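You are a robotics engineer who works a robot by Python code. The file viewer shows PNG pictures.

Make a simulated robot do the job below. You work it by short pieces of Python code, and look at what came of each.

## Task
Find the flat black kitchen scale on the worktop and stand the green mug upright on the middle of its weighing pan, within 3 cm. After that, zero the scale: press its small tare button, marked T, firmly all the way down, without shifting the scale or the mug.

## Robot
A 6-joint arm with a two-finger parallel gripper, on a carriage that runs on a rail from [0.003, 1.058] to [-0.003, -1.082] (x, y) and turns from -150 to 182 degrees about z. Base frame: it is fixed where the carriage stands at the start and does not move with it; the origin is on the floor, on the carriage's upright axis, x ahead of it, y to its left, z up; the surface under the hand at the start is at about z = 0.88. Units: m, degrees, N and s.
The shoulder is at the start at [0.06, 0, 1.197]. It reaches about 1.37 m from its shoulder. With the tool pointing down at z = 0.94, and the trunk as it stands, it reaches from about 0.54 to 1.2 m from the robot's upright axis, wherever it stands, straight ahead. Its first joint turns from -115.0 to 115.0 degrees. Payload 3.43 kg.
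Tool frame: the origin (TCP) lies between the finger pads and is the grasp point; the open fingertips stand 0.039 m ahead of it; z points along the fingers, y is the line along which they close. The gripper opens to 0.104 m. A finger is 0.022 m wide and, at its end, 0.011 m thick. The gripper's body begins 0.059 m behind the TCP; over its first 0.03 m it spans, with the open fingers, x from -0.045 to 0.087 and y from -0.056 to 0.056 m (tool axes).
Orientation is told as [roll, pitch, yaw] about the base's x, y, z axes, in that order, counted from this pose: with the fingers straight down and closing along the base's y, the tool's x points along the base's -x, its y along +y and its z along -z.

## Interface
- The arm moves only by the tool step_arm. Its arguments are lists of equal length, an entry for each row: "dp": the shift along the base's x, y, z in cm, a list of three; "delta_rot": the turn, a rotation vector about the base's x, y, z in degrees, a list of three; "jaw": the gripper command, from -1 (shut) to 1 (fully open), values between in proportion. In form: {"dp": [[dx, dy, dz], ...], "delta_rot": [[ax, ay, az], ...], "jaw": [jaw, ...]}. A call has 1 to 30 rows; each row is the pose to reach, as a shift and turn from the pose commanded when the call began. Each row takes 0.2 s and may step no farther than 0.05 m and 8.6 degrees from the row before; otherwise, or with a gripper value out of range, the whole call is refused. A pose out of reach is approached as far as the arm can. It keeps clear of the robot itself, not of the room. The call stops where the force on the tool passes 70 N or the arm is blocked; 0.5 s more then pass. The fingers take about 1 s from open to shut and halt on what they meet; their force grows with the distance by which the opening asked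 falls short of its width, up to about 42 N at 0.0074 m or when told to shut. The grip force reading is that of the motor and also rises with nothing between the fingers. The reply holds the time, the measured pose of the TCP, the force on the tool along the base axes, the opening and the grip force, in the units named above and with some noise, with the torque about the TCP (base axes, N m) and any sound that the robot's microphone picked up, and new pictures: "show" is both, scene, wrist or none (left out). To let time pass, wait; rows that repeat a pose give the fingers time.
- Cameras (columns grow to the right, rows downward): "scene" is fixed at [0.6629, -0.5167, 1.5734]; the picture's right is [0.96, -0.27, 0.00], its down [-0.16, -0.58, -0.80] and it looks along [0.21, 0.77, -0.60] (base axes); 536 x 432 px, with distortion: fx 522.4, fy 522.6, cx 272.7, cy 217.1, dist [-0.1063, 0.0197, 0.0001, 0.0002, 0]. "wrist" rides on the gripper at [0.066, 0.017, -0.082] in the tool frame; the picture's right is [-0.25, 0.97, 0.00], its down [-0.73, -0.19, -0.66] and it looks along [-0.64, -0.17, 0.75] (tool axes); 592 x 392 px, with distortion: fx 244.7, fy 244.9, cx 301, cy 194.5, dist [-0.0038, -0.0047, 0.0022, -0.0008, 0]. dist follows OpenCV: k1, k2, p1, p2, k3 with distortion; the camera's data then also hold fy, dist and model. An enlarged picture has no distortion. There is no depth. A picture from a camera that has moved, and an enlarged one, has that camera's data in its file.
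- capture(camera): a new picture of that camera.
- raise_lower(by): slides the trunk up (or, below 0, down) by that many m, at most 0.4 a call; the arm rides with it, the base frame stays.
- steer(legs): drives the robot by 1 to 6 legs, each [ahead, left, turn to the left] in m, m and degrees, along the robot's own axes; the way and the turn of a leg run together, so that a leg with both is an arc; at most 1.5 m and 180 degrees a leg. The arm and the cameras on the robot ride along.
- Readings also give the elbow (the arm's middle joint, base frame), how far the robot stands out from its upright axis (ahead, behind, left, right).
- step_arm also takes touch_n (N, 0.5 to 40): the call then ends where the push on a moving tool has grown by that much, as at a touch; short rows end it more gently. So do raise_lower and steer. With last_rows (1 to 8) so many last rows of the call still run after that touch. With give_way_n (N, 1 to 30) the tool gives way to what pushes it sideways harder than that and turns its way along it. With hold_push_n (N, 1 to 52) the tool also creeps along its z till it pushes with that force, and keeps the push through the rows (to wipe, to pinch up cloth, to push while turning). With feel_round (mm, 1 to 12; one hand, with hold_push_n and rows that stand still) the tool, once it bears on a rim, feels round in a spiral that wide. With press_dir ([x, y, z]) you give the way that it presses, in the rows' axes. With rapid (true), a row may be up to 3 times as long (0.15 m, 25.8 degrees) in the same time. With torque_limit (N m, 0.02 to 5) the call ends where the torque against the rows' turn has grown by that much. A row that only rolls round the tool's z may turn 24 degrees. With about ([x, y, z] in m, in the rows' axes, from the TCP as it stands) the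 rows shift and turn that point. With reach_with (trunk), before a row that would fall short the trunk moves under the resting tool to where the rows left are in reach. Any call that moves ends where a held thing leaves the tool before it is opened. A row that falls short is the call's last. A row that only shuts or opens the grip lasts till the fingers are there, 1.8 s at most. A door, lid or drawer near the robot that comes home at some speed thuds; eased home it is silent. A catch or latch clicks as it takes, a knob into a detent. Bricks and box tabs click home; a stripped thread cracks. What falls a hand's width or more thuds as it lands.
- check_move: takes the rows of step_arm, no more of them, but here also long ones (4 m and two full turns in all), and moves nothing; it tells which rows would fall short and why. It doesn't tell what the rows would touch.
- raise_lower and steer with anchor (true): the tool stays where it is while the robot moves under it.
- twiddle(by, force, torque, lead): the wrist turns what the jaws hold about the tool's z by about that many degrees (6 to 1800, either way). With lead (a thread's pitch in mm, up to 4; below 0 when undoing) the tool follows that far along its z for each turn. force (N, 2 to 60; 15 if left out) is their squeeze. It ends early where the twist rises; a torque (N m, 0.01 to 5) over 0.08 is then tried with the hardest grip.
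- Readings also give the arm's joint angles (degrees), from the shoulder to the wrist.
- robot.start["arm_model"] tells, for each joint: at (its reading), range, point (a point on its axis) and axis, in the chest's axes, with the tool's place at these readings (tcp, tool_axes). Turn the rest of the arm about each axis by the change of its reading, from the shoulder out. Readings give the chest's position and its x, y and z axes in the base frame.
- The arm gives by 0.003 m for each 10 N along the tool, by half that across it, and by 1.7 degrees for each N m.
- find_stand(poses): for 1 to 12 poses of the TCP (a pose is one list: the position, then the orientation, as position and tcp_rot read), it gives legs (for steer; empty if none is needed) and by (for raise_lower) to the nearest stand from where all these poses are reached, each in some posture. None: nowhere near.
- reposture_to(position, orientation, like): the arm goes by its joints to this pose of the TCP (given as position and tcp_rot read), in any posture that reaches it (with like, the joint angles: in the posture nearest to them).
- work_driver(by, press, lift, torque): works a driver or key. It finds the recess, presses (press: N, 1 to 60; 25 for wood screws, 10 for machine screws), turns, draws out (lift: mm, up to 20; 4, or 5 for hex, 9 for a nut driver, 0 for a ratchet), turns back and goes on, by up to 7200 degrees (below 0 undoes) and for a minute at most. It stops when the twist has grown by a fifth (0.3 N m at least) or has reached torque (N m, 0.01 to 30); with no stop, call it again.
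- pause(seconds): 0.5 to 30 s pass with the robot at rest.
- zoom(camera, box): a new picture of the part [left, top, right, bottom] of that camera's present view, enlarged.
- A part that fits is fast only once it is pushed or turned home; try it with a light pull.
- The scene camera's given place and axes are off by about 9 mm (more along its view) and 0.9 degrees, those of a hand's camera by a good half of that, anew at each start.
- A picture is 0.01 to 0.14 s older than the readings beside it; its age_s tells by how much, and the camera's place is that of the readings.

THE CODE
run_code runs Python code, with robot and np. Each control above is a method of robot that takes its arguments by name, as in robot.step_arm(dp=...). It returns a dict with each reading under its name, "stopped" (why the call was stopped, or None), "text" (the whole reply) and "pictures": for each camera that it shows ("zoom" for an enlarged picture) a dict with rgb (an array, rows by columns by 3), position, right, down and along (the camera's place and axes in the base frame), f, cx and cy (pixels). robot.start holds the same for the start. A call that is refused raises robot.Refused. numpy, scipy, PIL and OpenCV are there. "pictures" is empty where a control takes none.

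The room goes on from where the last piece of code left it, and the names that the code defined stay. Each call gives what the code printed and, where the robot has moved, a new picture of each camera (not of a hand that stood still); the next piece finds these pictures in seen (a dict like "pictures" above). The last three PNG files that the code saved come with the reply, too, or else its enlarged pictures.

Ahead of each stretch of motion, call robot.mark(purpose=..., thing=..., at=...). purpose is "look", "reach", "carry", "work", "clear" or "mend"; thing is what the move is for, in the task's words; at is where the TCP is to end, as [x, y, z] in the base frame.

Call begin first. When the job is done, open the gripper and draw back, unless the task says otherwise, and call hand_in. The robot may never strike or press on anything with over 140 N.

Request:
begin()

```text
The code runs in /workdir/runs/start0.
t: 0.0
position: [0.9634, -0.2153, 1.1331]
tcp_rot: [-0.1, 0.0, -0.1]
wrist_force: [-0.4, -0.3, -0.1]
wrist_torque: [0.01, 0.01, -0.01]
finger_gap: 0.104
finger_force: 0.0
joint angles: [13.4, 49.0, 0.0, 82.0, 0.0, 49.0, -13.4]
elbow: [0.5976, -0.1281, 1.6164]
trunk travel left (down, up): [-0.812, 0.178]
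robot x, y, heading: [0.002, -0.0033, 0.0]
stands out: [1.03, 0.247, 1.288, 1.313]
chest position: [-0.0006, 0.0, 1.1979]
chest axes: [[1.0, 0.0, 0.0], [0.0, 1.0, 0.0], [0.0, 0.0, 1.0]]
at 0 s; pictures: scene, wrist
```

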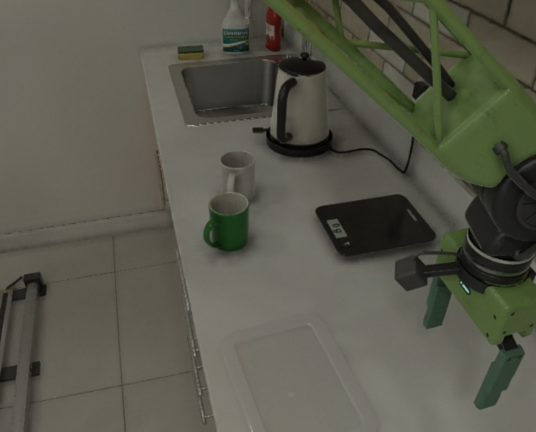

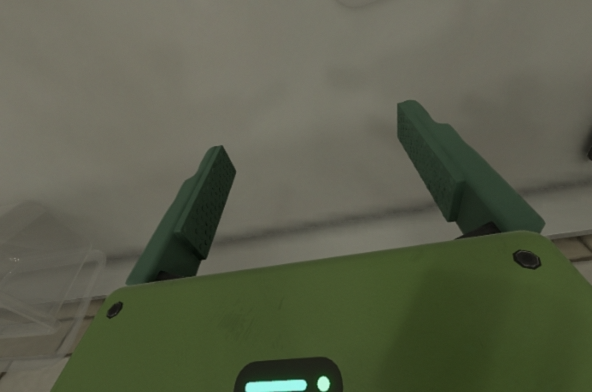

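```python
from PIL import Image
import cv2
print({k:v for k,v in robot.start.items() if k not in('pictures','text')})
for k,p in robot.start['pictures'].items(): print(k,{a:b for a,b in p.items() if a!='rgb'})
z1=robot.zoom(camera='scene',box=[180,140,290,260])['pictures']['zoom']
z2=robot.zoom(camera='scene',box=[305,175,445,275])['pictures']['zoom']
z3=robot.zoom(camera='scene',box=[310,205,370,265])['pictures']['zoom']
for i,z in enumerate([z1,z2,z3]):
    print({a:b for a,b in z.items() if a!='rgb'},z['rgb'].shape)
    Image.fromarray(z['rgb']).save(f'z{i+1}.png')
```

```text
{'stopped': None, 't': 0.0, 'position': [0.9634, -0.2153, 1.1331], 'tcp_rot': [-0.1, 0.0, -0.1], 'wrist_force': [-0.4, -0.3, -0.1], 'wrist_torque': [0.01, 0.01, -0.01], 'finger_gap': 0.104, 'finger_force': 0.0, 'joint angles': [13.4, 49.0, 0.0, 82.0, 0.0, 49.0, -13.4], 'elbow': [0.5976, -0.1281, 1.6164], 'trunk travel left (down, up)': [-0.812, 0.178], 'robot x, y, heading': [0.002, -0.0033, 0.0], 'stands out': [1.03, 0.247, 1.288, 1.313], 'chest position': [-0.0006, 0.0, 1.1979], 'chest axes': [[1.0, 0.0, 0.0], [0.0, 1.0, 0.0], [0.0, 0.0, 1.0]], 'arm_model': {'at': [13.41, 48.99, 0.0, 82.02, 0.0, 49.0, -13.41], 'range': [[-112.0, 112.0], [-18.0, 155.0], [0.0, 0.0], [2.0, 147.0], [-164.0, 164.0], [-115.0, 115.0], [-172.0, 172.0]], 'point': [[0.06, 0.0, -0.1], [0.06, 0.0, 0.0], [0.2119, -0.0362, 0.1358], [0.5961, -0.1278, 0.4178], [0.7338, -0.1606, 0.3562], [0.9634, -0.2153, 0.1509], [0.9634, -0.2153, 0.0809]], 'axis': [[0.0, 0.0, -1.0], [0.2318, 0.9728, 0.0], [0.0, 0.0, 0.0], [0.2318, 0.9728, 0.0], [0.734, -0.1749, -0.6562], [0.2318, 0.9728, 0.0], [-0.0001, 0.0, -1.0]], 'slides': [False, False, False, False, False, False, False], 'tcp': [0.9634, -0.2153, -0.0635], 'tool_axes': [[-1.0, -0.0001,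 0.0001], [-0.0001, 1.0, 0.0], [-0.0001, 0.0, -1.0]]}}
scene {'position': array([ 0.6629, -0.5167,  1.5734]), 'right': array([ 0.9634, -0.2679,  0.    ]), 'down': array([-0.1608, -0.5783, -0.7998]), 'along': array([ 0.2143,  0.7706, -0.6003]), 'f': 522.4, 'cx': 272.7, 'cy': 217.1, 'fy': 522.6, 'dist': array([-1.063e-01,  1.970e-02,  1.000e-04,  2.000e-04,  0.000e+00]), 'model': 'radial', 'age_s': 0.04}
wrist {'position': array([ 0.8966, -0.198 ,  1.2161]), 'right': array([ 2.536e-01,  9.673e-01, -6.000e-04]), 'down': array([ 0.7298, -0.1909,  0.6565]), 'along': array([ 0.6349, -0.1669, -0.7543]), 'f': 244.7, 'cx': 301.0, 'cy': 194.5, 'fy': 244.9, 'dist': array([-0.0038, -0.0047,  0.0022, -0.0008,  0.    ]), 'model': 'radial', 'age_s': 0.022}
{'position': array([ 0.6629, -0.5167,  1.5734]), 'right': array([ 0.9634, -0.2679,  0.    ]), 'down': array([-0.1608, -0.5783, -0.7998]), 'along': array([ 0.2143,  0.7706, -0.6003]), 'f': 1879.7, 'cx': 404.6, 'cy': 278.8, 'age_s': 0.04} (434, 536, 3)
{'position': array([ 0.6629, -0.5167,  1.5734]), 'right': array([ 0.9634, -0.2679,  0.    ]), 'down': array([-0.1608, -0.5783, -0.7998]), 'along': array([ 0.2143,  0.7706, -0.6003]), 'f': 1968.4, 'cx': -121.7, 'cy': 186.9, 'age_s': 0.04} (434, 536, 3)
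{'position': array([ 0.6629, -0.5167,  1.5734]), 'right': array([ 0.9634, -0.2679,  0.    ]), 'down': array([-0.1608, -0.5783, -0.7998]), 'along': array([ 0.2143,  0.7706, -0.6003]), 'f': 3759.5, 'cx': -218.1, 'cy': 87.4, 'age_s': 0.04} (434, 536, 3)
at 0 s; pictures: z1.png, z2.png, z3.png
```

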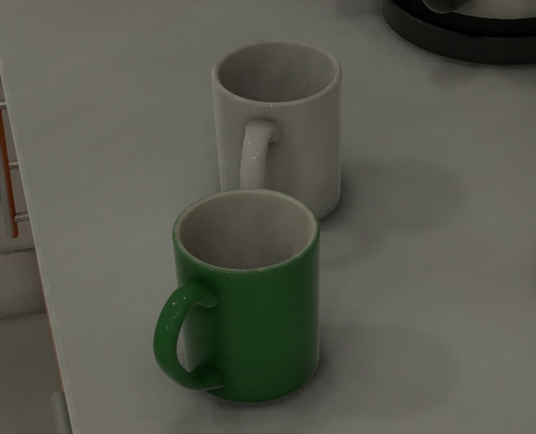

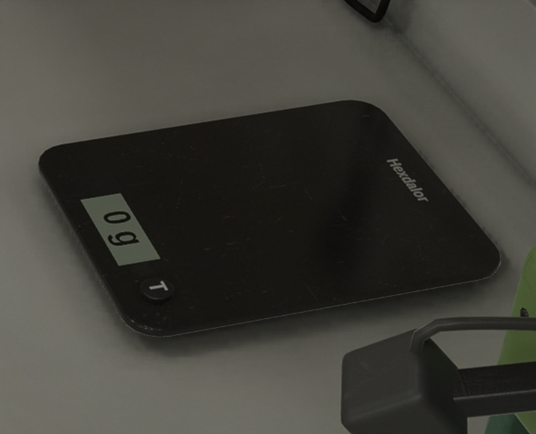

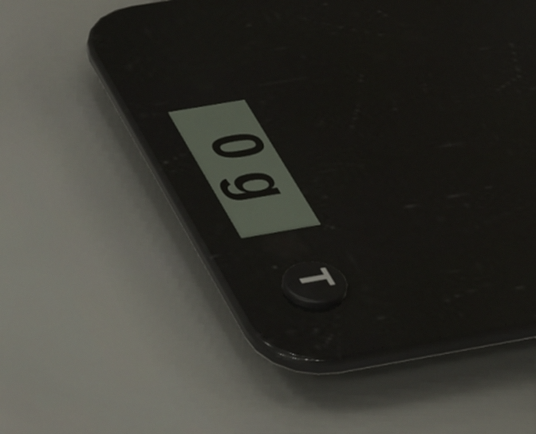

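```python
def ray(p,uv):
    uv=np.array(uv,float)
    if 'dist' in p:
        K=np.array([[p['f'],0,p['cx']],[0,p.get('fy',p['f']),p['cy']],[0,0,1]])
        n=cv2.undistortPoints(uv.reshape(1,1,2),K,np.array(p['dist'],float)).ravel()
    else:
        n=[(uv[0]-p['cx'])/p['f'],(uv[1]-p['cy'])/p['f']]
    d=n[0]*np.array(p['right'])+n[1]*np.array(p['down'])+np.array(p['along'])
    return np.array(p['position']),d/np.linalg.norm(d)
def hit(p,uv,z):
    o,d=ray(p,uv); return o+d*(z-o[2])/d[2]
def proj(p,X):
    X=np.atleast_2d(X)-np.array(p['position'])
    c=np.stack([X@p['right'],X@p['down'],X@p['along']],1)
    K=np.array([[p['f'],0,p['cx']],[0,p.get('fy',p['f']),p['cy']],[0,0,1]])
    return cv2.projectPoints(c,np.zeros(3),np.zeros(3),K,np.array(p.get('dist',np.zeros(5)),float))[0].reshape(-1,2)
np.set_printoptions(precision=4,suppress=True)
def fitc(P):
    P=np.array(P)[:,:2];A=np.c_[2*P,np.ones(len(P))];s=np.linalg.lstsq(A,(P**2).sum(1),rcond=None)[0]
    return s[:2],np.sqrt(s[2]+s[:2]@s[:2])
rim=[(173,232),(190,205),(245,189),(298,200),(320,228),(300,257),(245,272),(195,260)]
base=[(222,398),(250,403),(280,398),(305,385),(319,362)]
print('base',fitc([hit(z1,u,0.88) for u in base]))
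for z in (.96,.97,.98,.99,1.0): print(z,fitc([hit(z1,u,z) for u in rim]))
wr=[(211,72),(232,49),(277,40),(322,49),(341,72),(320,96),(275,106),(230,96)]
print('white',fitc([hit(z1,u,.975) for u in wr]))
for z in (.895,.9,.905):
    C=np.array([hit(z2,u,z) for u in [(30,148),(368,97),(515,272),(138,340)]])
    print(z,C,C.mean(0),np.linalg.norm(C-np.roll(C,1,0),axis=1),'T',hit(z3,(315,280),z+.003))
zz=robot.zoom(camera='scene',box=[380,200,536,432])['pictures']['zoom']
Image.fromarray(zz['rgb']).save('z1.png')
S0=robot.start['pictures']['scene'];W0=robot.start['pictures']['wrist']
Image.fromarray(S0['rgb']).resize((1072,864),Image.LANCZOS).save('z2.png')
tcp=np.array(robot.start['position'])
print(proj(zz,[tcp+[dx,dy,-.039] for dx in(-.011,.011) for dy in (-.063,-.052,.052,.063)]))
```

```text
base (array([0.8054, 0.3204]), np.float64(0.0372884148643801))
0.96 (array([0.8086, 0.3396]), np.float64(0.040720564942290365))
0.97 (array([0.8062, 0.3257]), np.float64(0.04005671484541761))
0.98 (array([0.8039, 0.3117]), np.float64(0.03939286474854859))
0.99 (array([0.8015, 0.2978]), np.float64(0.03872901465166773))
1.0 (array([0.7991, 0.2838]), np.float64(0.0380651645547919))
white (array([0.8569, 0.4793]), np.float64(0.040071736945074626))
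0.895 [[1.0015 0.367  0.895 ]
 [1.218  0.3622 0.895 ]
 [1.2174 0.1874 0.895 ]
 [0.9997 0.1901 0.895 ]] [1.1092 0.2767 0.895 ] [0.1769 0.2166 0.1747 0.2178] T [1.0238 0.2237 0.898 ]
0.9 [[0.999  0.3605 0.9   ]
 [1.2139 0.3557 0.9   ]
 [1.2134 0.1822 0.9   ]
 [0.9972 0.1849 0.9   ]] [1.1059 0.2708 0.9   ] [0.1756 0.215  0.1735 0.2162] T [1.0211 0.2182 0.903 ]
0.905 [[0.9965 0.354  0.905 ]
 [1.2098 0.3492 0.905 ]
 [1.2093 0.177  0.905 ]
 [0.9947 0.1797 0.905 ]] [1.1026 0.265  0.905 ] [0.1743 0.2134 0.1722 0.2146] T [1.0185 0.2127 0.908 ]
[[397.7464 379.9121]
 [386.7686 363.4859]
 [297.7637 230.3065]
 [289.6728 218.1999]
 [431.2632 370.713 ]
 [419.8603 354.5711]
 [327.2938 223.5332]
 [318.8689 211.6068]]
at 0 s; pictures: z1.png, z2.png
```

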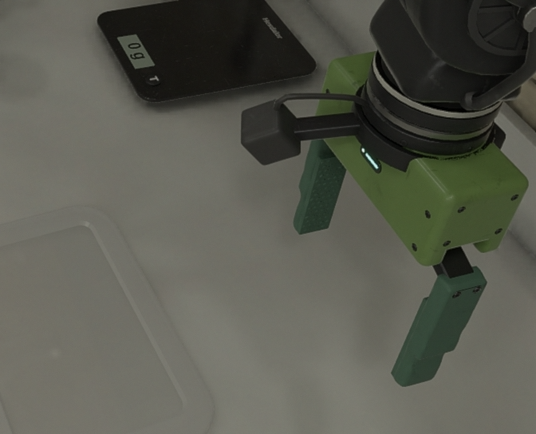

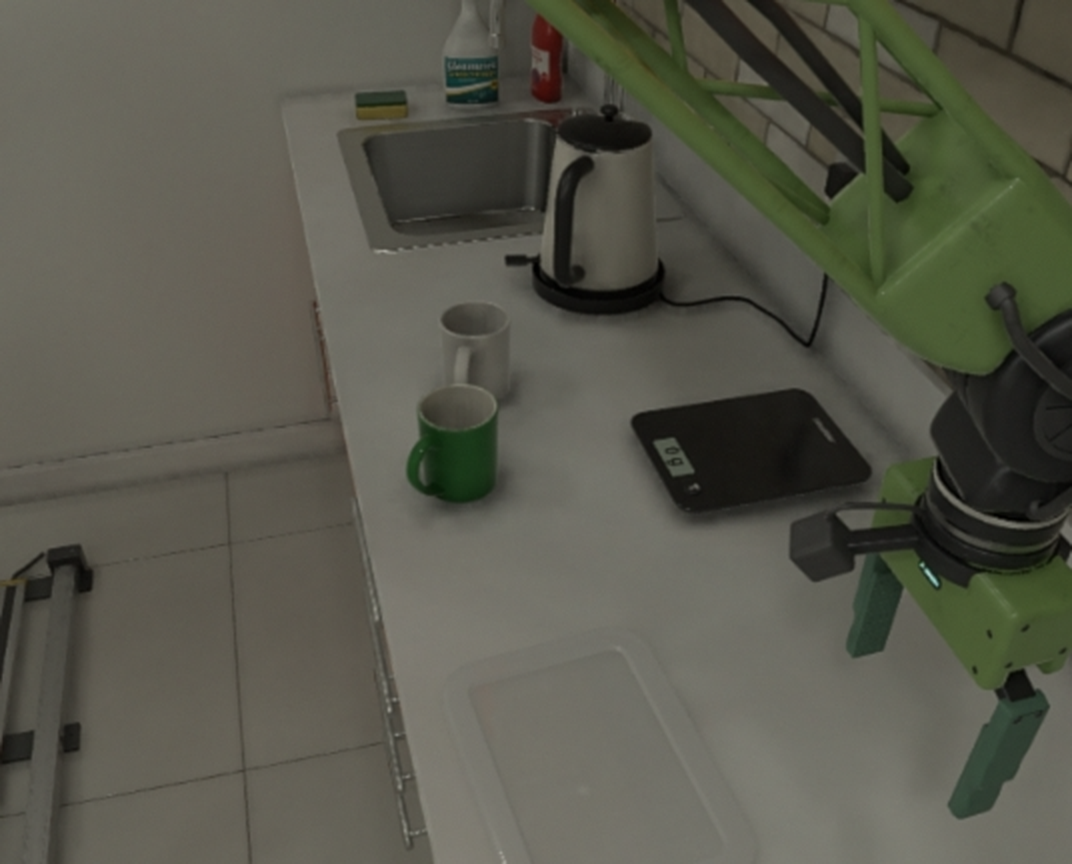

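```python
from scipy.spatial.transform import Rotation as Rot
mc=np.array([0.805,0.320])
for uv,z in [((203,293),.958),((207,378),.897),((160,335),.93)]:
    h=hit(z1,uv,z); d=h[:2]-mc; print(h,np.linalg.norm(d),np.degrees(np.arctan2(d[1],d[0])))
print('back edge',hit(z2,(400,35),.88),hit(z2,(530,200),.88))
print('kettle',hit(S0,(299,143),.89))
p0=np.array(robot.start['position'])
T=[([.805,.32,1.07],40),([.805,.32,.95],40),([.81,.32,1.03],40),([1.115,.272,1.03],-10),([1.115,.272,.97],-10),([1.115,.272,1.08],-10),([1.02,.218,1.08],30),([1.02,.218,.94],30)]
r=robot.check_move(dp=[list((np.array(p)-p0)*100) for p,y in T],delta_rot=[[0,0,y] for p,y in T],jaw=[1]*len(T))
print(r['text'])
```

```text
[0.7743 0.2901 0.958 ] 0.0428273561740781 -135.79511836789843
[0.773  0.2921 0.897 ] 0.04251278797282187 -138.9236007853993
[0.7496 0.2957 0.93  ] 0.06048325281928442 -156.30931541284235
back edge [1.2835 0.4415 0.88  ] [1.2722 0.2596 0.88  ]
kettle [1.0642 0.662  0.89  ]
would fall short: row 1, 2, 3, 4 (row 1: the arm would meet the robot's body; short by 0.029 m and 2.0 degrees; another posture of the arm reaches the last pose; with reach_with the robot looks for a place from which the rows are in reach)
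at 0 s; pictures: scene, wrist
```

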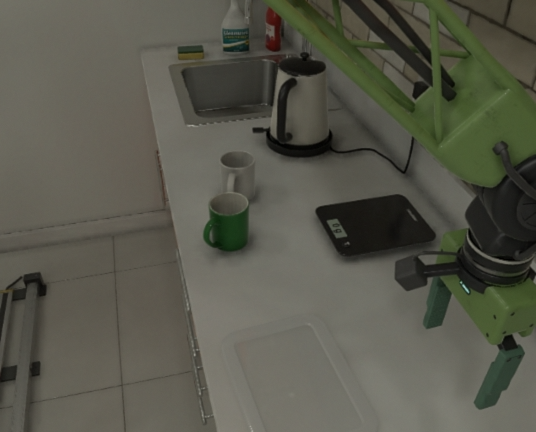

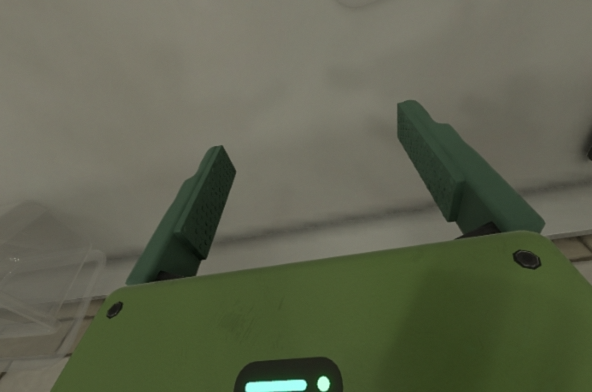

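```python
def chk(T,p0=p0,y0=0):
    r=robot.check_move(dp=[list((np.array(p)-p0)*100) for p,y in T],delta_rot=[[0,0,y-y0] for p,y in T],jaw=[1]*len(T))
    return r['text']
for y in (0,20,40,60):
    for z in (1.1,1.07,.95):
        print(y,z,chk([([.805,.32,z],y)]))
r=robot.find_stand(poses=[list(p)+[0,0,y] for p,y in T]);print(r['text'])
for t in T[3:]: print(t,chk([t]))
```

```text
0 1.1 would fall short: row 1 (row 1: the arm would meet the robot's body; short by 0.029 m and 0.0 degrees; no clear posture reaches the last pose from here; it does with the tool turned by [11.0, 11.0, 0.0] degrees about the base axes; with reach_with the robot looks for a place from which the rows are in reach)
0 1.07 would fall short: row 1 (row 1: the arm would meet the robot's body; short by 0.029 m and 0.0 degrees; no clear posture reaches the last pose from here; it does with the tool turned by [11.0, 11.0, 0.0] degrees about the base axes; with reach_with the robot looks for a place from which the rows are in reach)
0 0.95 would fall short: row 1 (row 1: the arm would meet the robot's body; short by 0.03 m and 0.0 degrees; no clear posture reaches the last pose from here; it does with the tool turned by [11.0, 11.0, 0.0] degrees about the base axes; with reach_with the robot looks for a place from which the rows are in reach)
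20 1.1 would fall short: row 1 (row 1: the arm would meet the robot's body; short by 0.029 m and 1.0 degrees; no clear posture reaches the last pose from here; it does with the tool turned by [6.0, 14.0, 0.0] degrees about the base axes; with reach_with the robot looks for a place from which the rows are in reach)
20 1.07 would fall short: row 1 (row 1: the arm would meet the robot's body; short by 0.029 m and 1.0 degrees; no clear posture reaches the last pose from here; it does with the tool turned by [6.0, 14.0, 0.0] degrees about the base axes; with reach_with the robot looks for a place from which the rows are in reach)
20 0.95 would fall short: row 1 (row 1: the arm would meet the robot's body; short by 0.03 m and 1.0 degrees; no clear posture reaches the last pose from here; it does with the tool turned by [6.0, 14.0, 0.0] degrees about the base axes; with reach_with the robot looks for a place from which the rows are in reach)
40 1.1 would fall short: row 1 (row 1: the arm would meet the robot's body; short by 0.029 m and 2.0 degrees; no clear posture reaches the last pose from here; it does with the tool turned by [11.0, 10.0, 0.0] degrees about the base axes; with reach_with the robot looks for a place from which the rows are in reach)
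40 1.07 would fall short: row 1 (row 1: the arm would meet the robot's body; short by 0.029 m and 2.0 degrees; no clear posture reaches the last pose from here; it does with the tool turned by [11.0, 10.0, 0.0] degrees about the base axes; with reach_with the robot looks for a place from which the rows are in reach)
40 0.95 would fall short: row 1 (row 1: the arm would meet the robot's body; short by 0.03 m and 2.0 degrees; no clear posture reaches the last pose from here; it does with the tool turned by [11.0, 10.0, 0.0] degrees about the base axes; with reach_with the robot looks for a place from which the rows are in reach)
60 1.1 would fall short: row 1 (row 1: the arm would meet the robot's body; short by 0.029 m and 3.0 degrees; no clear posture reaches the last pose from here; it does with the tool turned by [7.0, 13.0, 0.0] degrees about the base axes; with reach_with the robot looks for a place from which the rows are in reach)
60 1.07 would fall short: row 1 (row 1: the arm would meet the robot's body; short by 0.029 m and 3.0 degrees; no clear posture reaches the last pose from here; it does with the tool turned by [7.0, 13.0, 0.0] degrees about the base axes; with reach_with the robot looks for a place from which the rows are in reach)
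60 0.95 would fall short: row 1 (row 1: the arm would meet the robot's body; short by 0.03 m and 3.0 degrees; no clear posture reaches the last pose from here; it does with the tool turned by [7.0, 13.0, 0.0] degrees about the base axes; with reach_with the robot looks for a place from which the rows are in reach)
legs: [[0.0004, 0.1476, 0.0]]
by: 0.0
([1.115, 0.272, 1.03], -10) every row is in reach
([1.115, 0.272, 0.97], -10) every row is in reach
([1.115, 0.272, 1.08], -10) every row is in reach
([1.02, 0.218, 1.08], 30) every row is in reach
([1.02, 0.218, 0.94], 30) every row is in reach
at 0 s; pictures: scene, wrist
```

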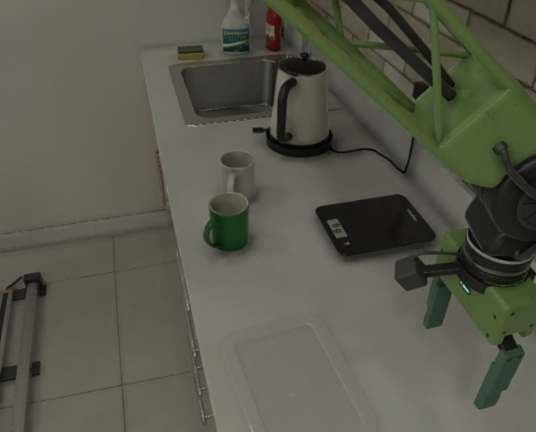

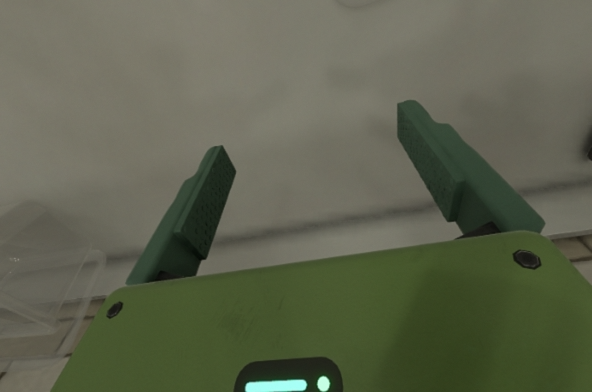

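```python
zz=robot.zoom(camera='scene',box=[136,0,536,120])['pictures']['zoom']
Image.fromarray(zz['rgb']).save('z1.png')
print({a:b for a,b in zz.items() if a!='rgb'})
```

```text
{'position': array([ 0.6629, -0.5167,  1.5734]), 'right': array([ 0.9634, -0.2679,  0.    ]), 'down': array([-0.1608, -0.5783, -0.7998]), 'along': array([ 0.2143,  0.7706, -0.6003]), 'f': 672.9, 'cx': 180.7, 'cy': 300.0, 'age_s': 0.04}
at 0 s; pictures: z1.png
```

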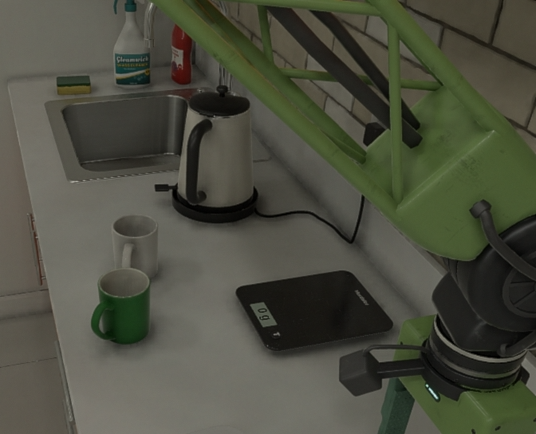

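```python
robot.mark(purpose='reach',thing='green mug',at=[0.963,0.065,1.133])
r=robot.steer(legs=[[0,0.28,0]]);print(r['text'])
```

```text
t: 2.3
position: [0.9642, 0.068, 1.133]
tcp_rot: [0.1, -0.1, 0.2]
wrist_force: [-0.8, 0.1, -0.6]
wrist_torque: [0.02, -0.01, 0.0]
finger_gap: 0.104
finger_force: 0.1
joint angles: [13.4, 49.0, 0.0, 82.0, 0.0, 49.0, -13.4]
elbow: [0.597, 0.1529, 1.6129]
trunk travel left (down, up): [-0.812, 0.178]
robot x, y, heading: [0.0018, 0.2824, 0.3]
stands out: [1.03, 0.247, 1.009, 1.593]
chest position: [0.0011, 0.2802, 1.1981]
chest axes: [[1.0, 0.0032, 0.0], [-0.0032, 1.0, 0.0], [0.0, 0.0, 1.0]]
at 2 s; pictures: scene, wrist
```

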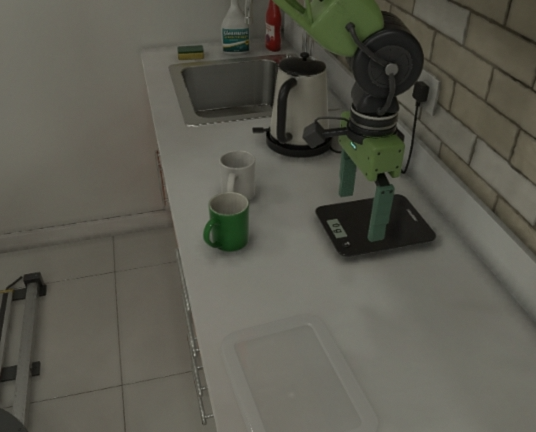

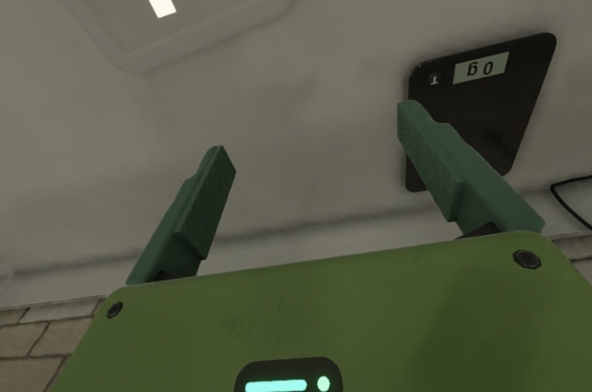

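```python
r1=r;W1=seen['wrist'];S1=seen['scene']
w1z=robot.zoom(camera='wrist',box=[410,25,530,115])['pictures']['zoom']
w1y=robot.zoom(camera='wrist',box=[380,20,580,205])['pictures']['zoom']
s1z=robot.zoom(camera='scene',box=[310,160,420,250])['pictures']['zoom']
for i,z in enumerate([w1z,w1y,s1z]):
    Image.fromarray(z['rgb']).save(f'z{i+1}.png')
tcp=np.array(r['position'])
print(proj(s1z,[tcp+[dx,dy,-.039] for dx in(-.011,.011) for dy in (-.063,-.052,.052,.063)]))
```

```text
[[287.6443 391.7581]
 [272.7909 369.5753]
 [147.1635 181.9567]
 [135.2628 164.1835]
 [354.6841 379.3606]
 [339.1796 357.4518]
 [207.959  172.0289]
 [195.5204 154.4524]]
at 2 s; pictures: z1.png, z2.png, z3.png
```

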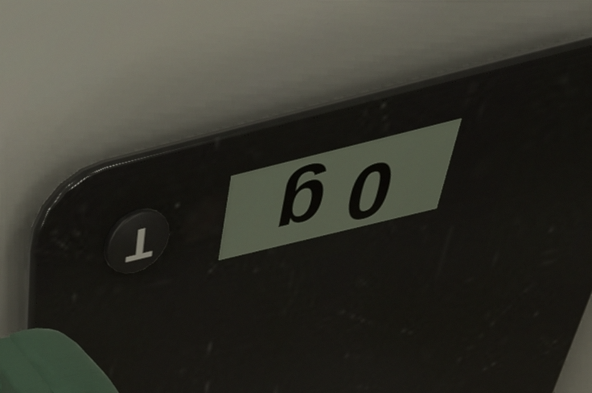

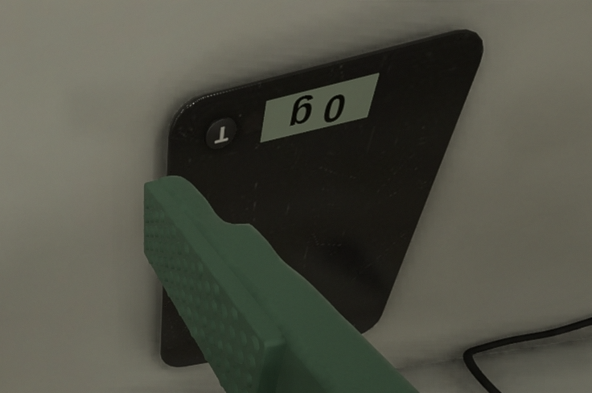

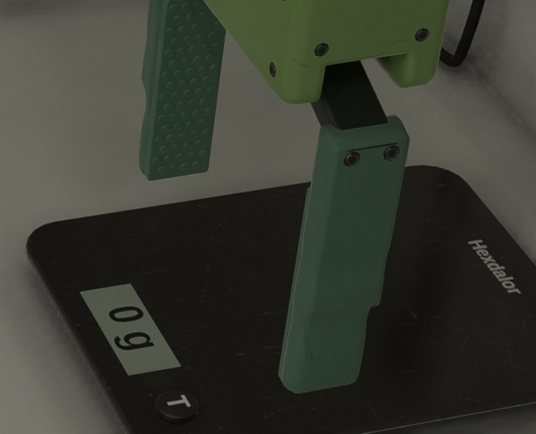

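```python
def tri(obs):
    A=np.zeros((3,3));b=np.zeros(3);R=[]
    for p,uv in obs:
        o,d=ray(p,uv);M=np.eye(3)-np.outer(d,d);A+=M;b+=M@o;R.append((o,M))
    X=np.linalg.solve(A,b);return X,[round(float(np.linalg.norm(M@(X-o))),4) for o,M in R]
for a,b in [((168,111),(462,118)),((245,99),(437,208)),((321,224),(219,260)),((241,238),(231,176)),((315,279),(137,244))]:
    print(tri([(z3,a),(w1z,b)]))
cmd_p=np.array(r1['position'])+[0,0,0.001];cmd_y=0.2
def path(way,n=None,jaw=1,vmax=.042,wmax=7.0):
    """way: list of (pos,yaw) from the commanded pose; rounded corners, eased ends"""
    P=np.array([list(cmd_p)+[cmd_y]]+[list(p)+[y] for p,y in way],float)
    for _ in range(4):
        if len(P)>2:
            Q=[P[0]]
            for i in range(len(P)-1):
                if i>0:Q.append(.75*P[i]+.25*P[i+1])
                if i<len(P)-2:Q.append(.25*P[i]+.75*P[i+1])
            P=np.array(Q+[P[-1]])
    D=np.diff(P,axis=0);s=np.r_[0,np.cumsum(np.maximum(np.linalg.norm(D[:,:3],axis=1)/vmax,abs(D[:,3])/wmax)+1e-9)]
    if n is None:n=max(3,int(np.ceil(s[-1]*1.5)))
    t=np.arange(1,n+1)/n;u=(3*t**2-2*t**3)*s[-1]
    X=np.stack([np.interp(u,s,P[:,k]) for k in range(4)],1)
    J=[jaw]*n if np.isscalar(jaw) else list(np.interp(t,np.linspace(0,1,len(jaw)),jaw))
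    return dict(dp=((X[:,:3]-cmd_p)*100).tolist(),delta_rot=[[0,0,float(y-cmd_y)] for y in X[:,3]],jaw=[float(j) for j in J]),X
def go(way,n=None,jaw=1,vmax=.042,**kw):
    global cmd_p,cmd_y
    rows,X=path(way,n,jaw,vmax)
    r=robot.step_arm(**rows,**kw)
    if r['stopped']: cmd_p=np.array(r['position']);cmd_y=r['tcp_rot'][2]
    else: cmd_p=X[-1,:3].copy();cmd_y=X[-1,3]
    print(r['text']);return r
print(chk(T,cmd_p,cmd_y))
rows,X=path([([.805,.32,1.06],42)]);print(X);print(robot.check_move(**rows)['text'])
```

```text
(array([1.0078, 0.2969, 0.9073]), [0.0013, 0.0013])
(array([1.0309, 0.2966, 0.9072]), [0.0005, 0.0005])
(array([1.0337, 0.2436, 0.9006]), [0.0003, 0.0003])
(array([1.0101, 0.2435, 0.9009]), [0.0009, 0.0009])
(array([1.0221, 0.2192, 0.9025]), [0.0005, 0.0005])
every row is in reach
[[ 0.9605  0.0739  1.1323  1.1736]
 [ 0.9503  0.09    1.1276  3.843 ]
 [ 0.9351  0.114   1.1205  7.8314]
 [ 0.9164  0.1437  1.1118 12.762 ]
 [ 0.8954  0.1769  1.102  18.2579]
 [ 0.8738  0.2111  1.092  23.9421]
 [ 0.8528  0.2443  1.0822 29.438 ]
 [ 0.8341  0.274   1.0735 34.3686]
 [ 0.8189  0.298   1.0664 38.357 ]
 [ 0.8087  0.3141  1.0617 41.0264]
 [ 0.805   0.32    1.06   42.    ]]
every row is in reach
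at 2 s; pictures: scene, wrist
```

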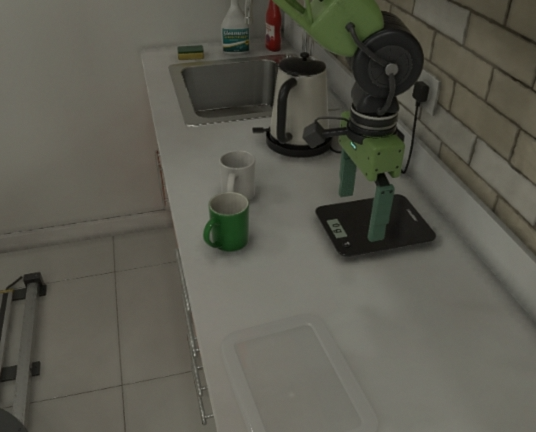

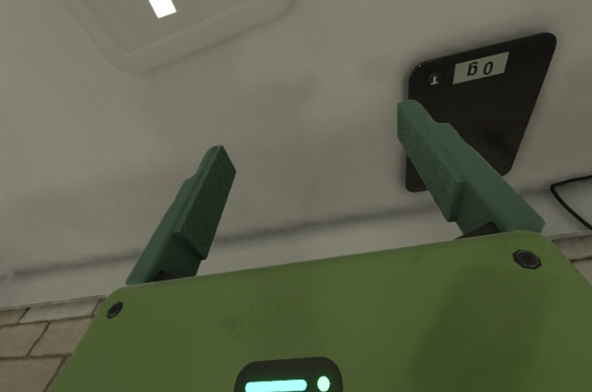

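```python
robot.mark(purpose='reach',thing='green mug',at=[.805,.32,1.055])
r2=go([([.815,.305,1.11],39),([.805,.32,1.055],42)])
W2=seen['wrist'] if 'wrist' in seen else None
```

```text
t: 5.1
position: [0.8057, 0.3192, 1.0536]
tcp_rot: [-0.3, 0.0, 41.8]
wrist_force: [0.6, -0.7, 0.6]
wrist_torque: [-0.02, 0.0, 0.01]
finger_gap: 0.104
finger_force: 0.0
joint angles: [-2.8, 43.5, 0.0, 111.5, -0.3, 24.8, -38.5]
elbow: [0.5664, 0.3089, 1.6655]
joints allow a turn about the tool's z of: [210.0, -130.0]
trunk travel left (down, up): [-0.812, 0.178]
robot x, y, heading: [0.0018, 0.2829, 0.3]
stands out: [0.864, 0.247, 1.008, 1.593]
chest position: [0.0011, 0.2806, 1.1981]
chest axes: [[1.0, 0.0031, 0.0], [-0.0031, 1.0, 0.0001], [0.0, -0.0001, 1.0]]
at 5 s; pictures: scene, wrist
```

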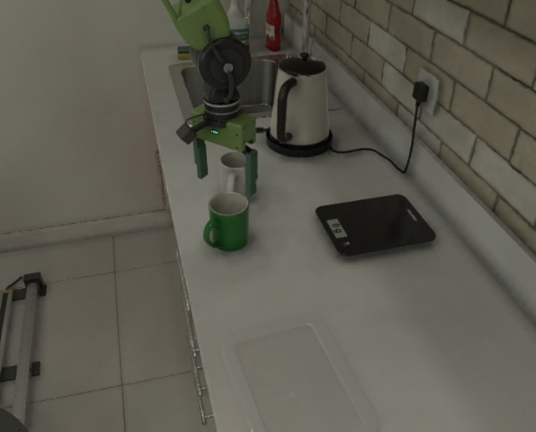

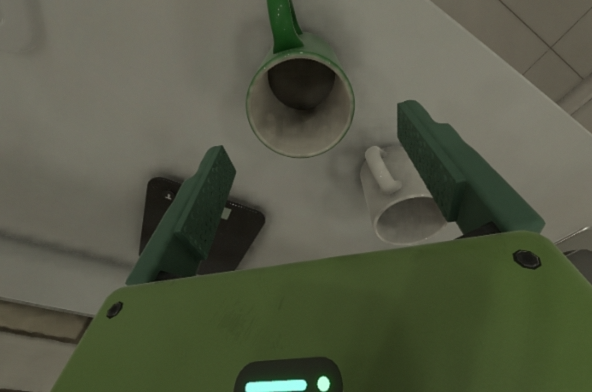

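```python
W2=seen['wrist']
w2z=robot.zoom(camera='wrist',box=[230,30,370,170])['pictures']['zoom']
w2y=robot.zoom(camera='wrist',box=[130,165,280,275])['pictures']['zoom']
s2z=robot.zoom(camera='scene',box=[180,140,290,260])['pictures']['zoom']
for i,z in enumerate([w2z,w2y,s2z]):
    Image.fromarray(z['rgb']).save(f'z{i+1}.png')
wr=[(246,104),(260,68),(300,52),(340,68),(355,104),(340,141),(300,158),(262,142)]
for z in (.96,.97,.975,.98,.99): print(z,fitc([hit(W2,u,z) for u in wr]),fitc([hit(z1,u,z) for u in rim]))
```

```text
0.96 (array([0.8079, 0.3215]), np.float64(0.039894295884606606)) (array([0.8086, 0.3396]), np.float64(0.040720564942290365))
0.97 (array([0.8042, 0.3196]), np.float64(0.03763399583447672)) (array([0.8062, 0.3257]), np.float64(0.04005671484541761))
0.975 (array([0.8024, 0.3187]), np.float64(0.03650384580941915)) (array([0.805 , 0.3187]), np.float64(0.03972478979698926))
0.98 (array([0.8005, 0.3178]), np.float64(0.035373695784362405)) (array([0.8039, 0.3117]), np.float64(0.03939286474854859))
0.99 (array([0.7968, 0.3159]), np.float64(0.033113395734241706)) (array([0.8015, 0.2978]), np.float64(0.03872901465166773))
at 5 s; pictures: z1.png, z2.png, z3.png
```

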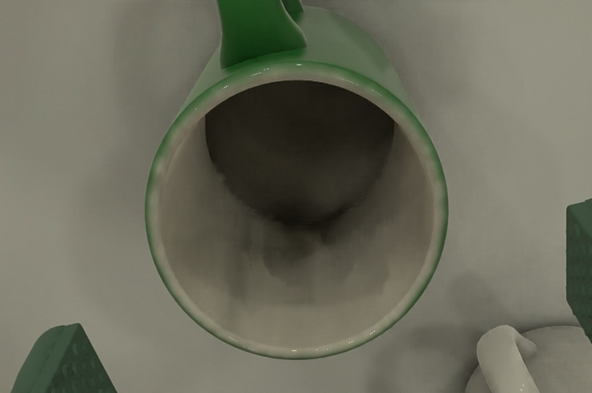

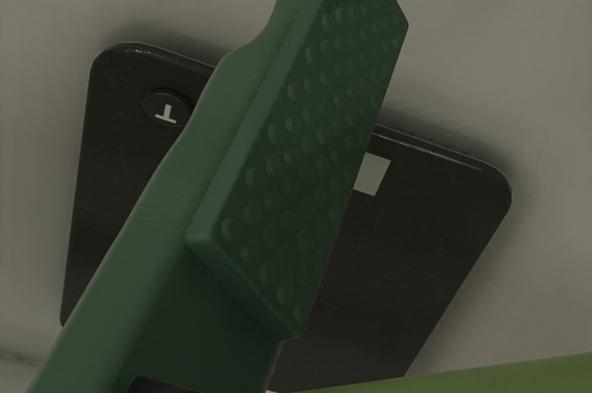

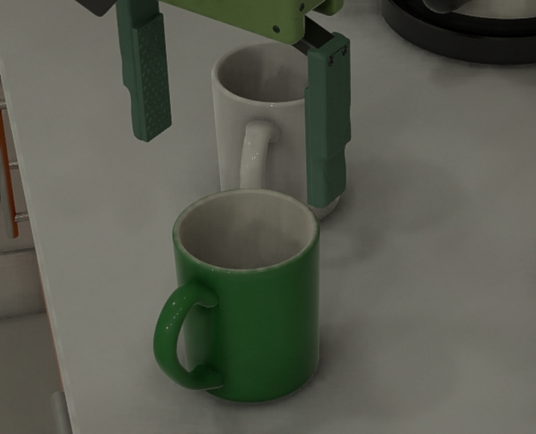

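```python
def toolR(r):
    return Rot.from_euler('xyz',r['tcp_rot'],degrees=True).as_matrix()@np.diag([-1,1,-1])
tcp=np.array(r2['position']);R=toolR(r2)
tips=[tcp+R@np.array([x,y,.039]) for y in(-.052,.052) for x in (.011,-.011)]
print(proj(W2,tips));print(proj(s2z,tips))
wz=robot.zoom(camera='wrist',box=[190,60,440,225])['pictures']['zoom']
im=wz['rgb'].copy()
print(proj(wz,tips))
for u in proj(wz,tips): cv2.circle(im,tuple(int(round(a)) for a in u),2,(255,0,0),-1)
Image.fromarray(im).resize((1184,786)).save('z1.png')
wr=[(145,210),(180,112),(297,61),(410,110),(449,208),(405,316),(297,359),(188,315)]
for z in (.96,.965,.97,.975): print(z,fitc([hit(w2z,u,z) for u in wr]))
print(tri([(z3,(315,279)),(w2y,(167,110))]),tri([(w1z,(137,244)),(w2y,(167,110))]))
print(tri([(z3,(168,111)),(w2y,(391,160))]),tri([(w1z,(462,118)),(w2y,(391,160))]))
```

```text
[[204.864  150.07  ]
 [222.4049 179.6283]
 [392.0741 104.3743]
 [392.7614 142.1939]]
[[311.8656 207.4849]
 [335.6762 187.5428]
 [155.4469 149.6674]
 [180.4503 131.4156]]
[[ 35.7718 215.2081]
 [ 77.2008 284.8974]
 [477.2778 107.0117]
 [478.5959 196.5046]]
0.96 (array([0.808 , 0.3215]), np.float64(0.040108039336976944))
0.965 (array([0.8062, 0.3206]), np.float64(0.03897183425662253))
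0.97 (array([0.8043, 0.3197]), np.float64(0.03783562917624377))
0.975 (array([0.8025, 0.3187]), np.float64(0.0366994240958853))
(array([1.0246, 0.2297, 0.8891]), [0.004, 0.004]) (array([1.0306, 0.2277, 0.88  ]), [0.0014, 0.0014])
(array([1.0115, 0.314 , 0.8893]), [0.0043, 0.0043]) (array([1.0182, 0.3144, 0.8791]), [0.0016, 0.0016])
at 5 s; pictures: z1.png
```

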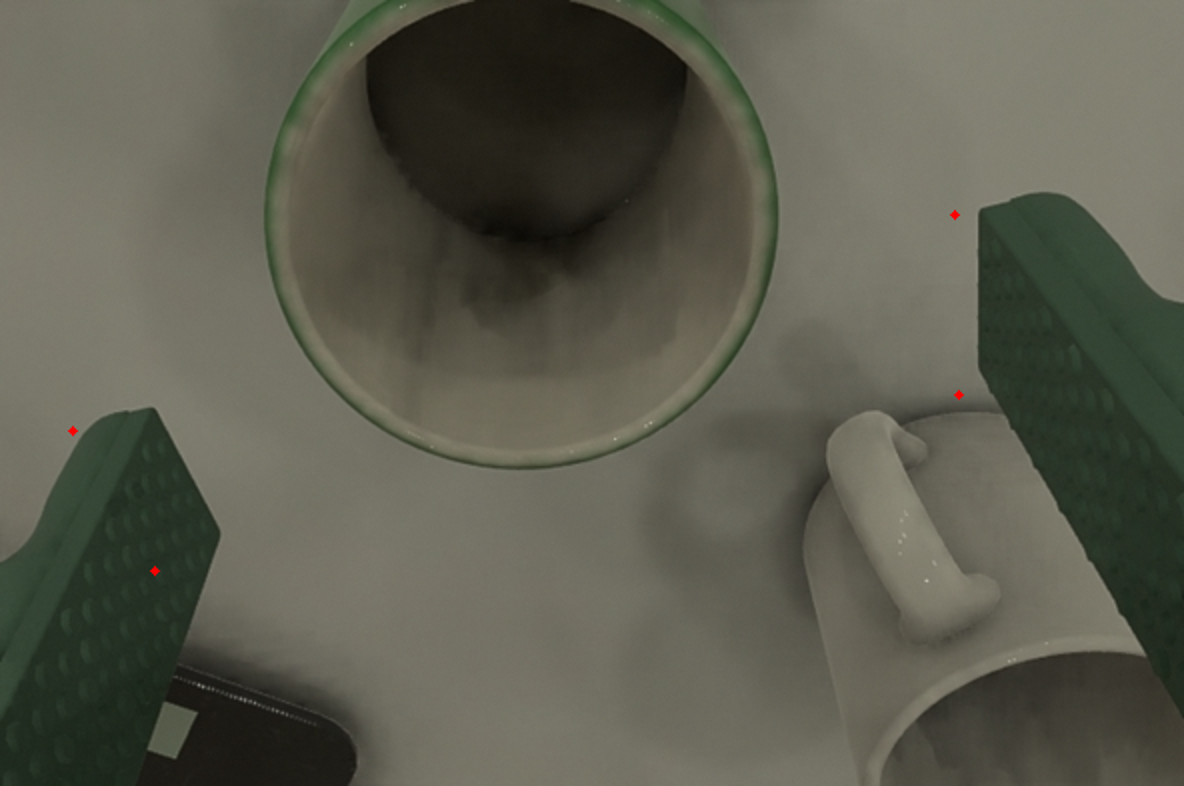

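```python
from scipy.optimize import least_squares
def corr(p,x,r=None):
    q=dict(p)
    if r is None: dt=x[0:3];dR=Rot.from_rotvec(x[3:6]).as_matrix()
    else:
        R=toolR(r);dt=R@x[6:9];dR=Rot.from_rotvec(R@x[9:12]).as_matrix()
    q['position']=np.array(p['position'])+dt
    for k in('right','down','along'):q[k]=dR@np.array(p[k])
    return q
r0=robot.start
# fingertip inner corners: (picture, wrist reading or None, reading, sign x, sign y, pixel)
tipobs=[(wz,r2,r2,1,-1,(76,203.5)),(wz,r2,r2,-1,-1,(110,266)),(wz,r2,r2,1,1,(489.5,104.5)),(wz,r2,r2,-1,1,(489.5,184)),
 (s1z,None,r1,1,1,(149,180)),(s1z,None,r1,-1,1,(208,171)),(s1z,None,r1,1,-1,(278,375)),
 (s2z,None,r2,1,1,(148,142)),(s2z,None,r2,-1,1,(171,125)),(s2z,None,r2,1,-1,(307,203))]
pts={'d1':[(z3,None,(168,111)),(w1z,r1,(462,118)),(w2y,r2,(391,160))],'d2':[(z3,None,(245,99)),(w1z,r1,(437,208)),(w2y,r2,(375,196))],
 'd3':[(z3,None,(321,224)),(w1z,r1,(219,260))],'d4':[(z3,None,(241,238)),(w1z,r1,(231,176))],'T':[(z3,None,(316,279)),(w1z,r1,(138,245)),(w2y,r2,(167,112))]}
rims=[(z1,None,rim),(w2z,r2,wr)]
def res(x):
    out=list(x[0:3]/.007)+list(x[3:6]/np.radians(.6))+list(x[6:9]/.004)+list(x[9:12]/np.radians(.35))
    hw=x[12];out.append((hw-.0105)/.0007)
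    for p,rw,rr,sx,sy,uv in tipobs:
        X=np.array(rr['position'])+toolR(rr)@np.array([sx*hw,sy*.052,.039])
        o,d=ray(corr(p,x,rw),uv);out+=list(np.cross(d,X-o)/(.0006 if rw else .0012))
    cx,cy,cz,cr=x[13:17]
    for p,rw,U in rims:
        for u in U: out.append((np.linalg.norm(hit(corr(p,x,rw),u,cz)[:2]-[cx,cy])-cr)/.001)
    for i,(k,ob) in enumerate(pts.items()):
        X=x[17+3*i:20+3*i]
        for p,rw,uv in ob:
            o,d=ray(corr(p,x,rw),uv);out+=list(np.cross(d,X-o)/.0012)
    zs=x[19:29:3];out+=list((zs-zs.mean())/.0003)
    return np.array(out)
x0=np.r_[np.zeros(12),.0105,.805,.32,.97,.04,np.tile([1.02,.26,.9],5)]
sol=least_squares(res,x0,x_scale=.01);xs=sol.x
sd=np.sqrt(np.diag(np.linalg.inv(sol.jac.T@sol.jac)))
print(sol.cost,xs[:3],np.degrees(xs[3:6]),xs[6:9],np.degrees(xs[9:12]),xs[12]);print('mug',xs[13:17],sd[13:17]);print(xs[17:].reshape(-1,3),sd[-3:])
for z in (.87,.875,.88):print(z,fitc([hit(corr(z1,xs),u,z) for u in base]))
zt=xs[19]
C=np.array([hit(corr(z2,xs),u,zt) for u in [(30,148),(368,97),(515,272),(138,340)]]);print(C,C.mean(0))
```

```text
11.497423739398428 [-0.0018  0.0122  0.0002] [-0.6017 -0.2264 -0.2533] [ 0.0045 -0.0056 -0.0104] [ 0.066  -0.191  -0.1507] 0.010415026502461953
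mug [0.8075 0.3141 0.9742 0.0392] [0.0006 0.0007 0.001  0.0003]
[[1.0136 0.307  0.8945]
 [1.0378 0.307  0.8945]
 [1.0375 0.2465 0.8945]
 [1.0133 0.2465 0.8945]
 [1.0259 0.2219 0.8963]] [0.0016 0.0015 0.0018]
0.87 (array([0.8104, 0.3277]), np.float64(0.03766551313609567))
0.875 (array([0.8093, 0.3217]), np.float64(0.03739784265729213))
0.88 (array([0.8083, 0.3158]), np.float64(0.03713017217850652))
[[1.0027 0.3613 0.8945]
 [1.2176 0.3567 0.8945]
 [1.2178 0.1854 0.8945]
 [1.001  0.1882 0.8945]] [1.1098 0.2729 0.8945]
at 5 s; pictures: none, as the robot has not moved
```

```python
G=np.array([.8072,.3152,.951])
robot.mark(purpose='reach',thing='green mug',at=G.tolist())
rows,X=path([(G,42)],n=8)
for j in (.7,.45,.2,.2):
    rows['dp'].append(rows['dp'][-1]);rows['delta_rot'].append(rows['delta_rot'][-1]);rows['jaw'].append(j)
r3=robot.step_arm(**rows);print(r3['text']);cmd_p=G.copy()
```

```text
t: 9.0
position: [0.8085, 0.3155, 0.9498]
tcp_rot: [0.0, 0.1, 41.8]
wrist_force: [-0.1, 0.2, 1.0]
mean force: [0.09, -0.19, -0.04]
wrist_torque: [0.01, -0.01, -0.02]
finger_gap: 0.0785
finger_force: 41.2
joint angles: [-2.4, 51.5, 0.0, 111.5, 0.0, 17.0, -39.1]
elbow: [0.6278, 0.307, 1.5931]
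joints allow a turn about the tool's z of: [210.0, -130.0]
trunk travel left (down, up): [-0.812, 0.178]
robot x, y, heading: [0.0018, 0.2829, 0.3]
stands out: [0.864, 0.247, 1.008, 1.593]
chest position: [0.0012, 0.2807, 1.1981]
chest axes: [[1.0, 0.0031, -0.0001], [-0.0031, 1.0, 0.0], [0.0001, 0.0, 1.0]]
at 9 s; pictures: scene, wrist
```

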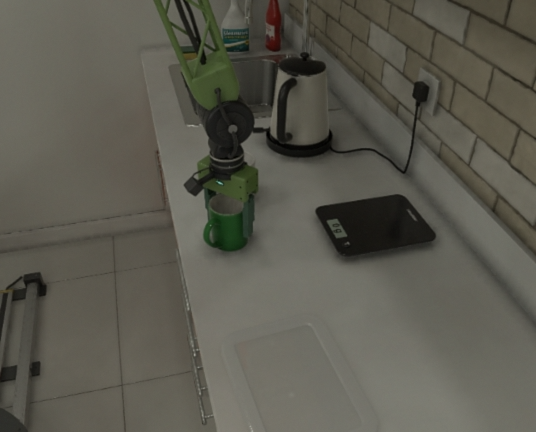

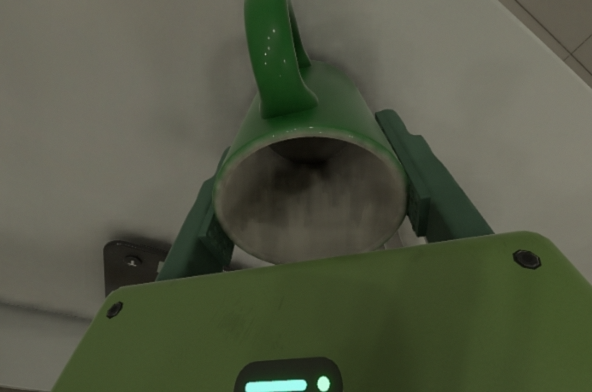

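```python
W3=seen['wrist']
w3z=robot.zoom(camera='wrist',box=[85,230,185,296])['pictures']['zoom']
Image.fromarray(w3z['rgb']).save('z1.png')
PL=np.array([1.114,.273])
robot.mark(purpose='carry',thing='green mug',at=[PL[0],PL[1],.968])
r4=go([([.808,.315,1.022],42),([.96,.294,1.03],16),([PL[0],PL[1],1.022],-8),([PL[0],PL[1],.988],-8)],jaw=.2,vmax=.036)
```

```text
t: 12.9
position: [1.1142, 0.2742, 0.9885]
tcp_rot: [-0.3, 0.2, -7.9]
wrist_force: [1.0, -0.6, -2.7]
wrist_torque: [0.01, -0.06, -0.01]
finger_gap: 0.0785
finger_force: 40.9
joint angles: [0.5, 66.5, 0.0, 58.6, -0.3, 55.1, 7.7]
elbow: [0.7146, 0.2783, 1.429]
joints allow a turn about the tool's z of: [160.0, -180.0]
trunk travel left (down, up): [-0.812, 0.178]
robot x, y, heading: [0.0018, 0.2829, 0.3]
stands out: [1.171, 0.247, 1.008, 1.593]
chest position: [0.0015, 0.2807, 1.1981]
chest axes: [[1.0, 0.0031, -0.0004], [-0.0031, 1.0, 0.0], [0.0004, 0.0, 1.0]]
at 13 s; pictures: scene, wrist, z1.png
```

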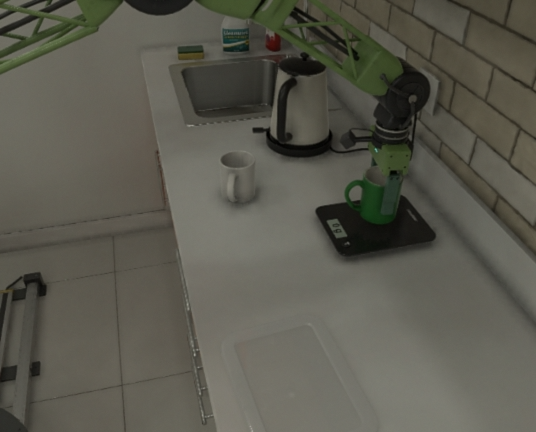

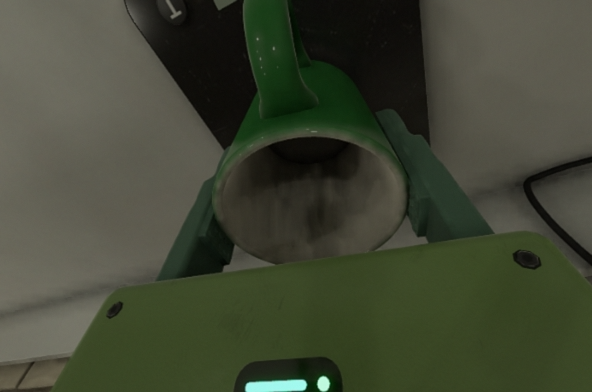

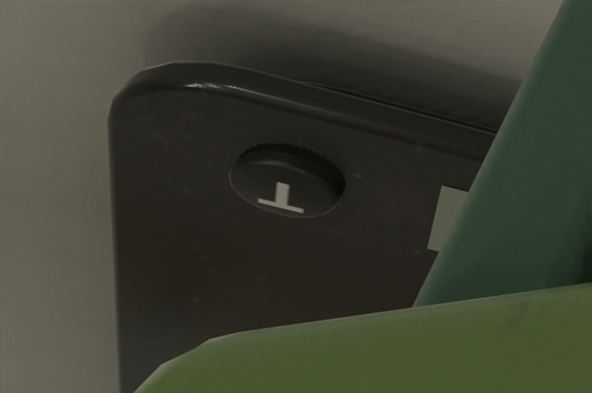

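```python
W4=seen['wrist']
w4z=robot.zoom(camera='wrist',box=[120,0,250,86])['pictures']['zoom']
Image.fromarray(w4z['rgb']).save('z1.png')
c=corr(W4,xs,r4)
for u in [(137,28),(222,147),(421,5),(429,135),(173,8)]: print(u,hit(c,u,.896))
print(tri([(c,(173,8)),(corr(w3z,xs,r3),(282,198))]))
```

```text
(137, 28) [1.0244 0.1888 0.896 ]
(222, 147) [1.1186 0.1892 0.896 ]
(421, 5) [1.0813 0.3576 0.896 ]
(429, 135) [1.1743 0.356  0.896 ]
(173, 8) [1.0252 0.2173 0.896 ]
(array([1.0254, 0.2198, 0.898 ]), [0.0016, 0.0016])
at 13 s; pictures: z1.png
```

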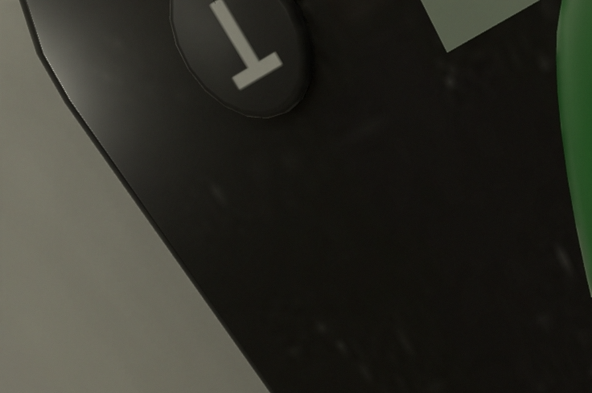

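```python
robot.mark(purpose='carry',thing='green mug',at=[PL[0],PL[1],.967])
dz=np.cumsum([.4,.4,.35,.25]+[.18]*12)
r5=robot.step_arm(dp=[[0,0,-float(d)] for d in dz],delta_rot=[[0,0,0]]*len(dz),jaw=[.2]*len(dz),touch_n=3.0)
print(r5['text'])
s5z=robot.zoom(camera='scene',box=[305,155,445,265])['pictures']['zoom']
Image.fromarray(s5z['rgb']).save('z1.png')
```

```text
t: 15.4
position: [1.1144, 0.2734, 0.9677]
tcp_rot: [-0.2, 0.1, -7.9]
wrist_force: [0.5, 0.0, -2.4]
wrist_torque: [0.01, -0.01, 0.02]
finger_gap: 0.0785
finger_force: 40.5
joint angles: [0.6, 67.7, 0.0, 58.4, -0.3, 54.0, 7.7]
elbow: [0.7175, 0.2768, 1.4153]
joints allow a turn about the tool's z of: [160.0, -180.0]
trunk travel left (down, up): [-0.812, 0.178]
robot x, y, heading: [0.0018, 0.2829, 0.3]
stands out: [1.172, 0.247, 1.008, 1.593]
chest position: [0.0012, 0.2807, 1.1981]
chest axes: [[1.0, 0.0031, -0.0001], [-0.0031, 1.0, 0.0], [0.0001, 0.0, 1.0]]
stopped in row 10: the force on the tool changed by as much as was asked; the commanded pose now lies on the row's line, as far along as the tool got
at 15 s; pictures: scene, wrist, z1.png
```

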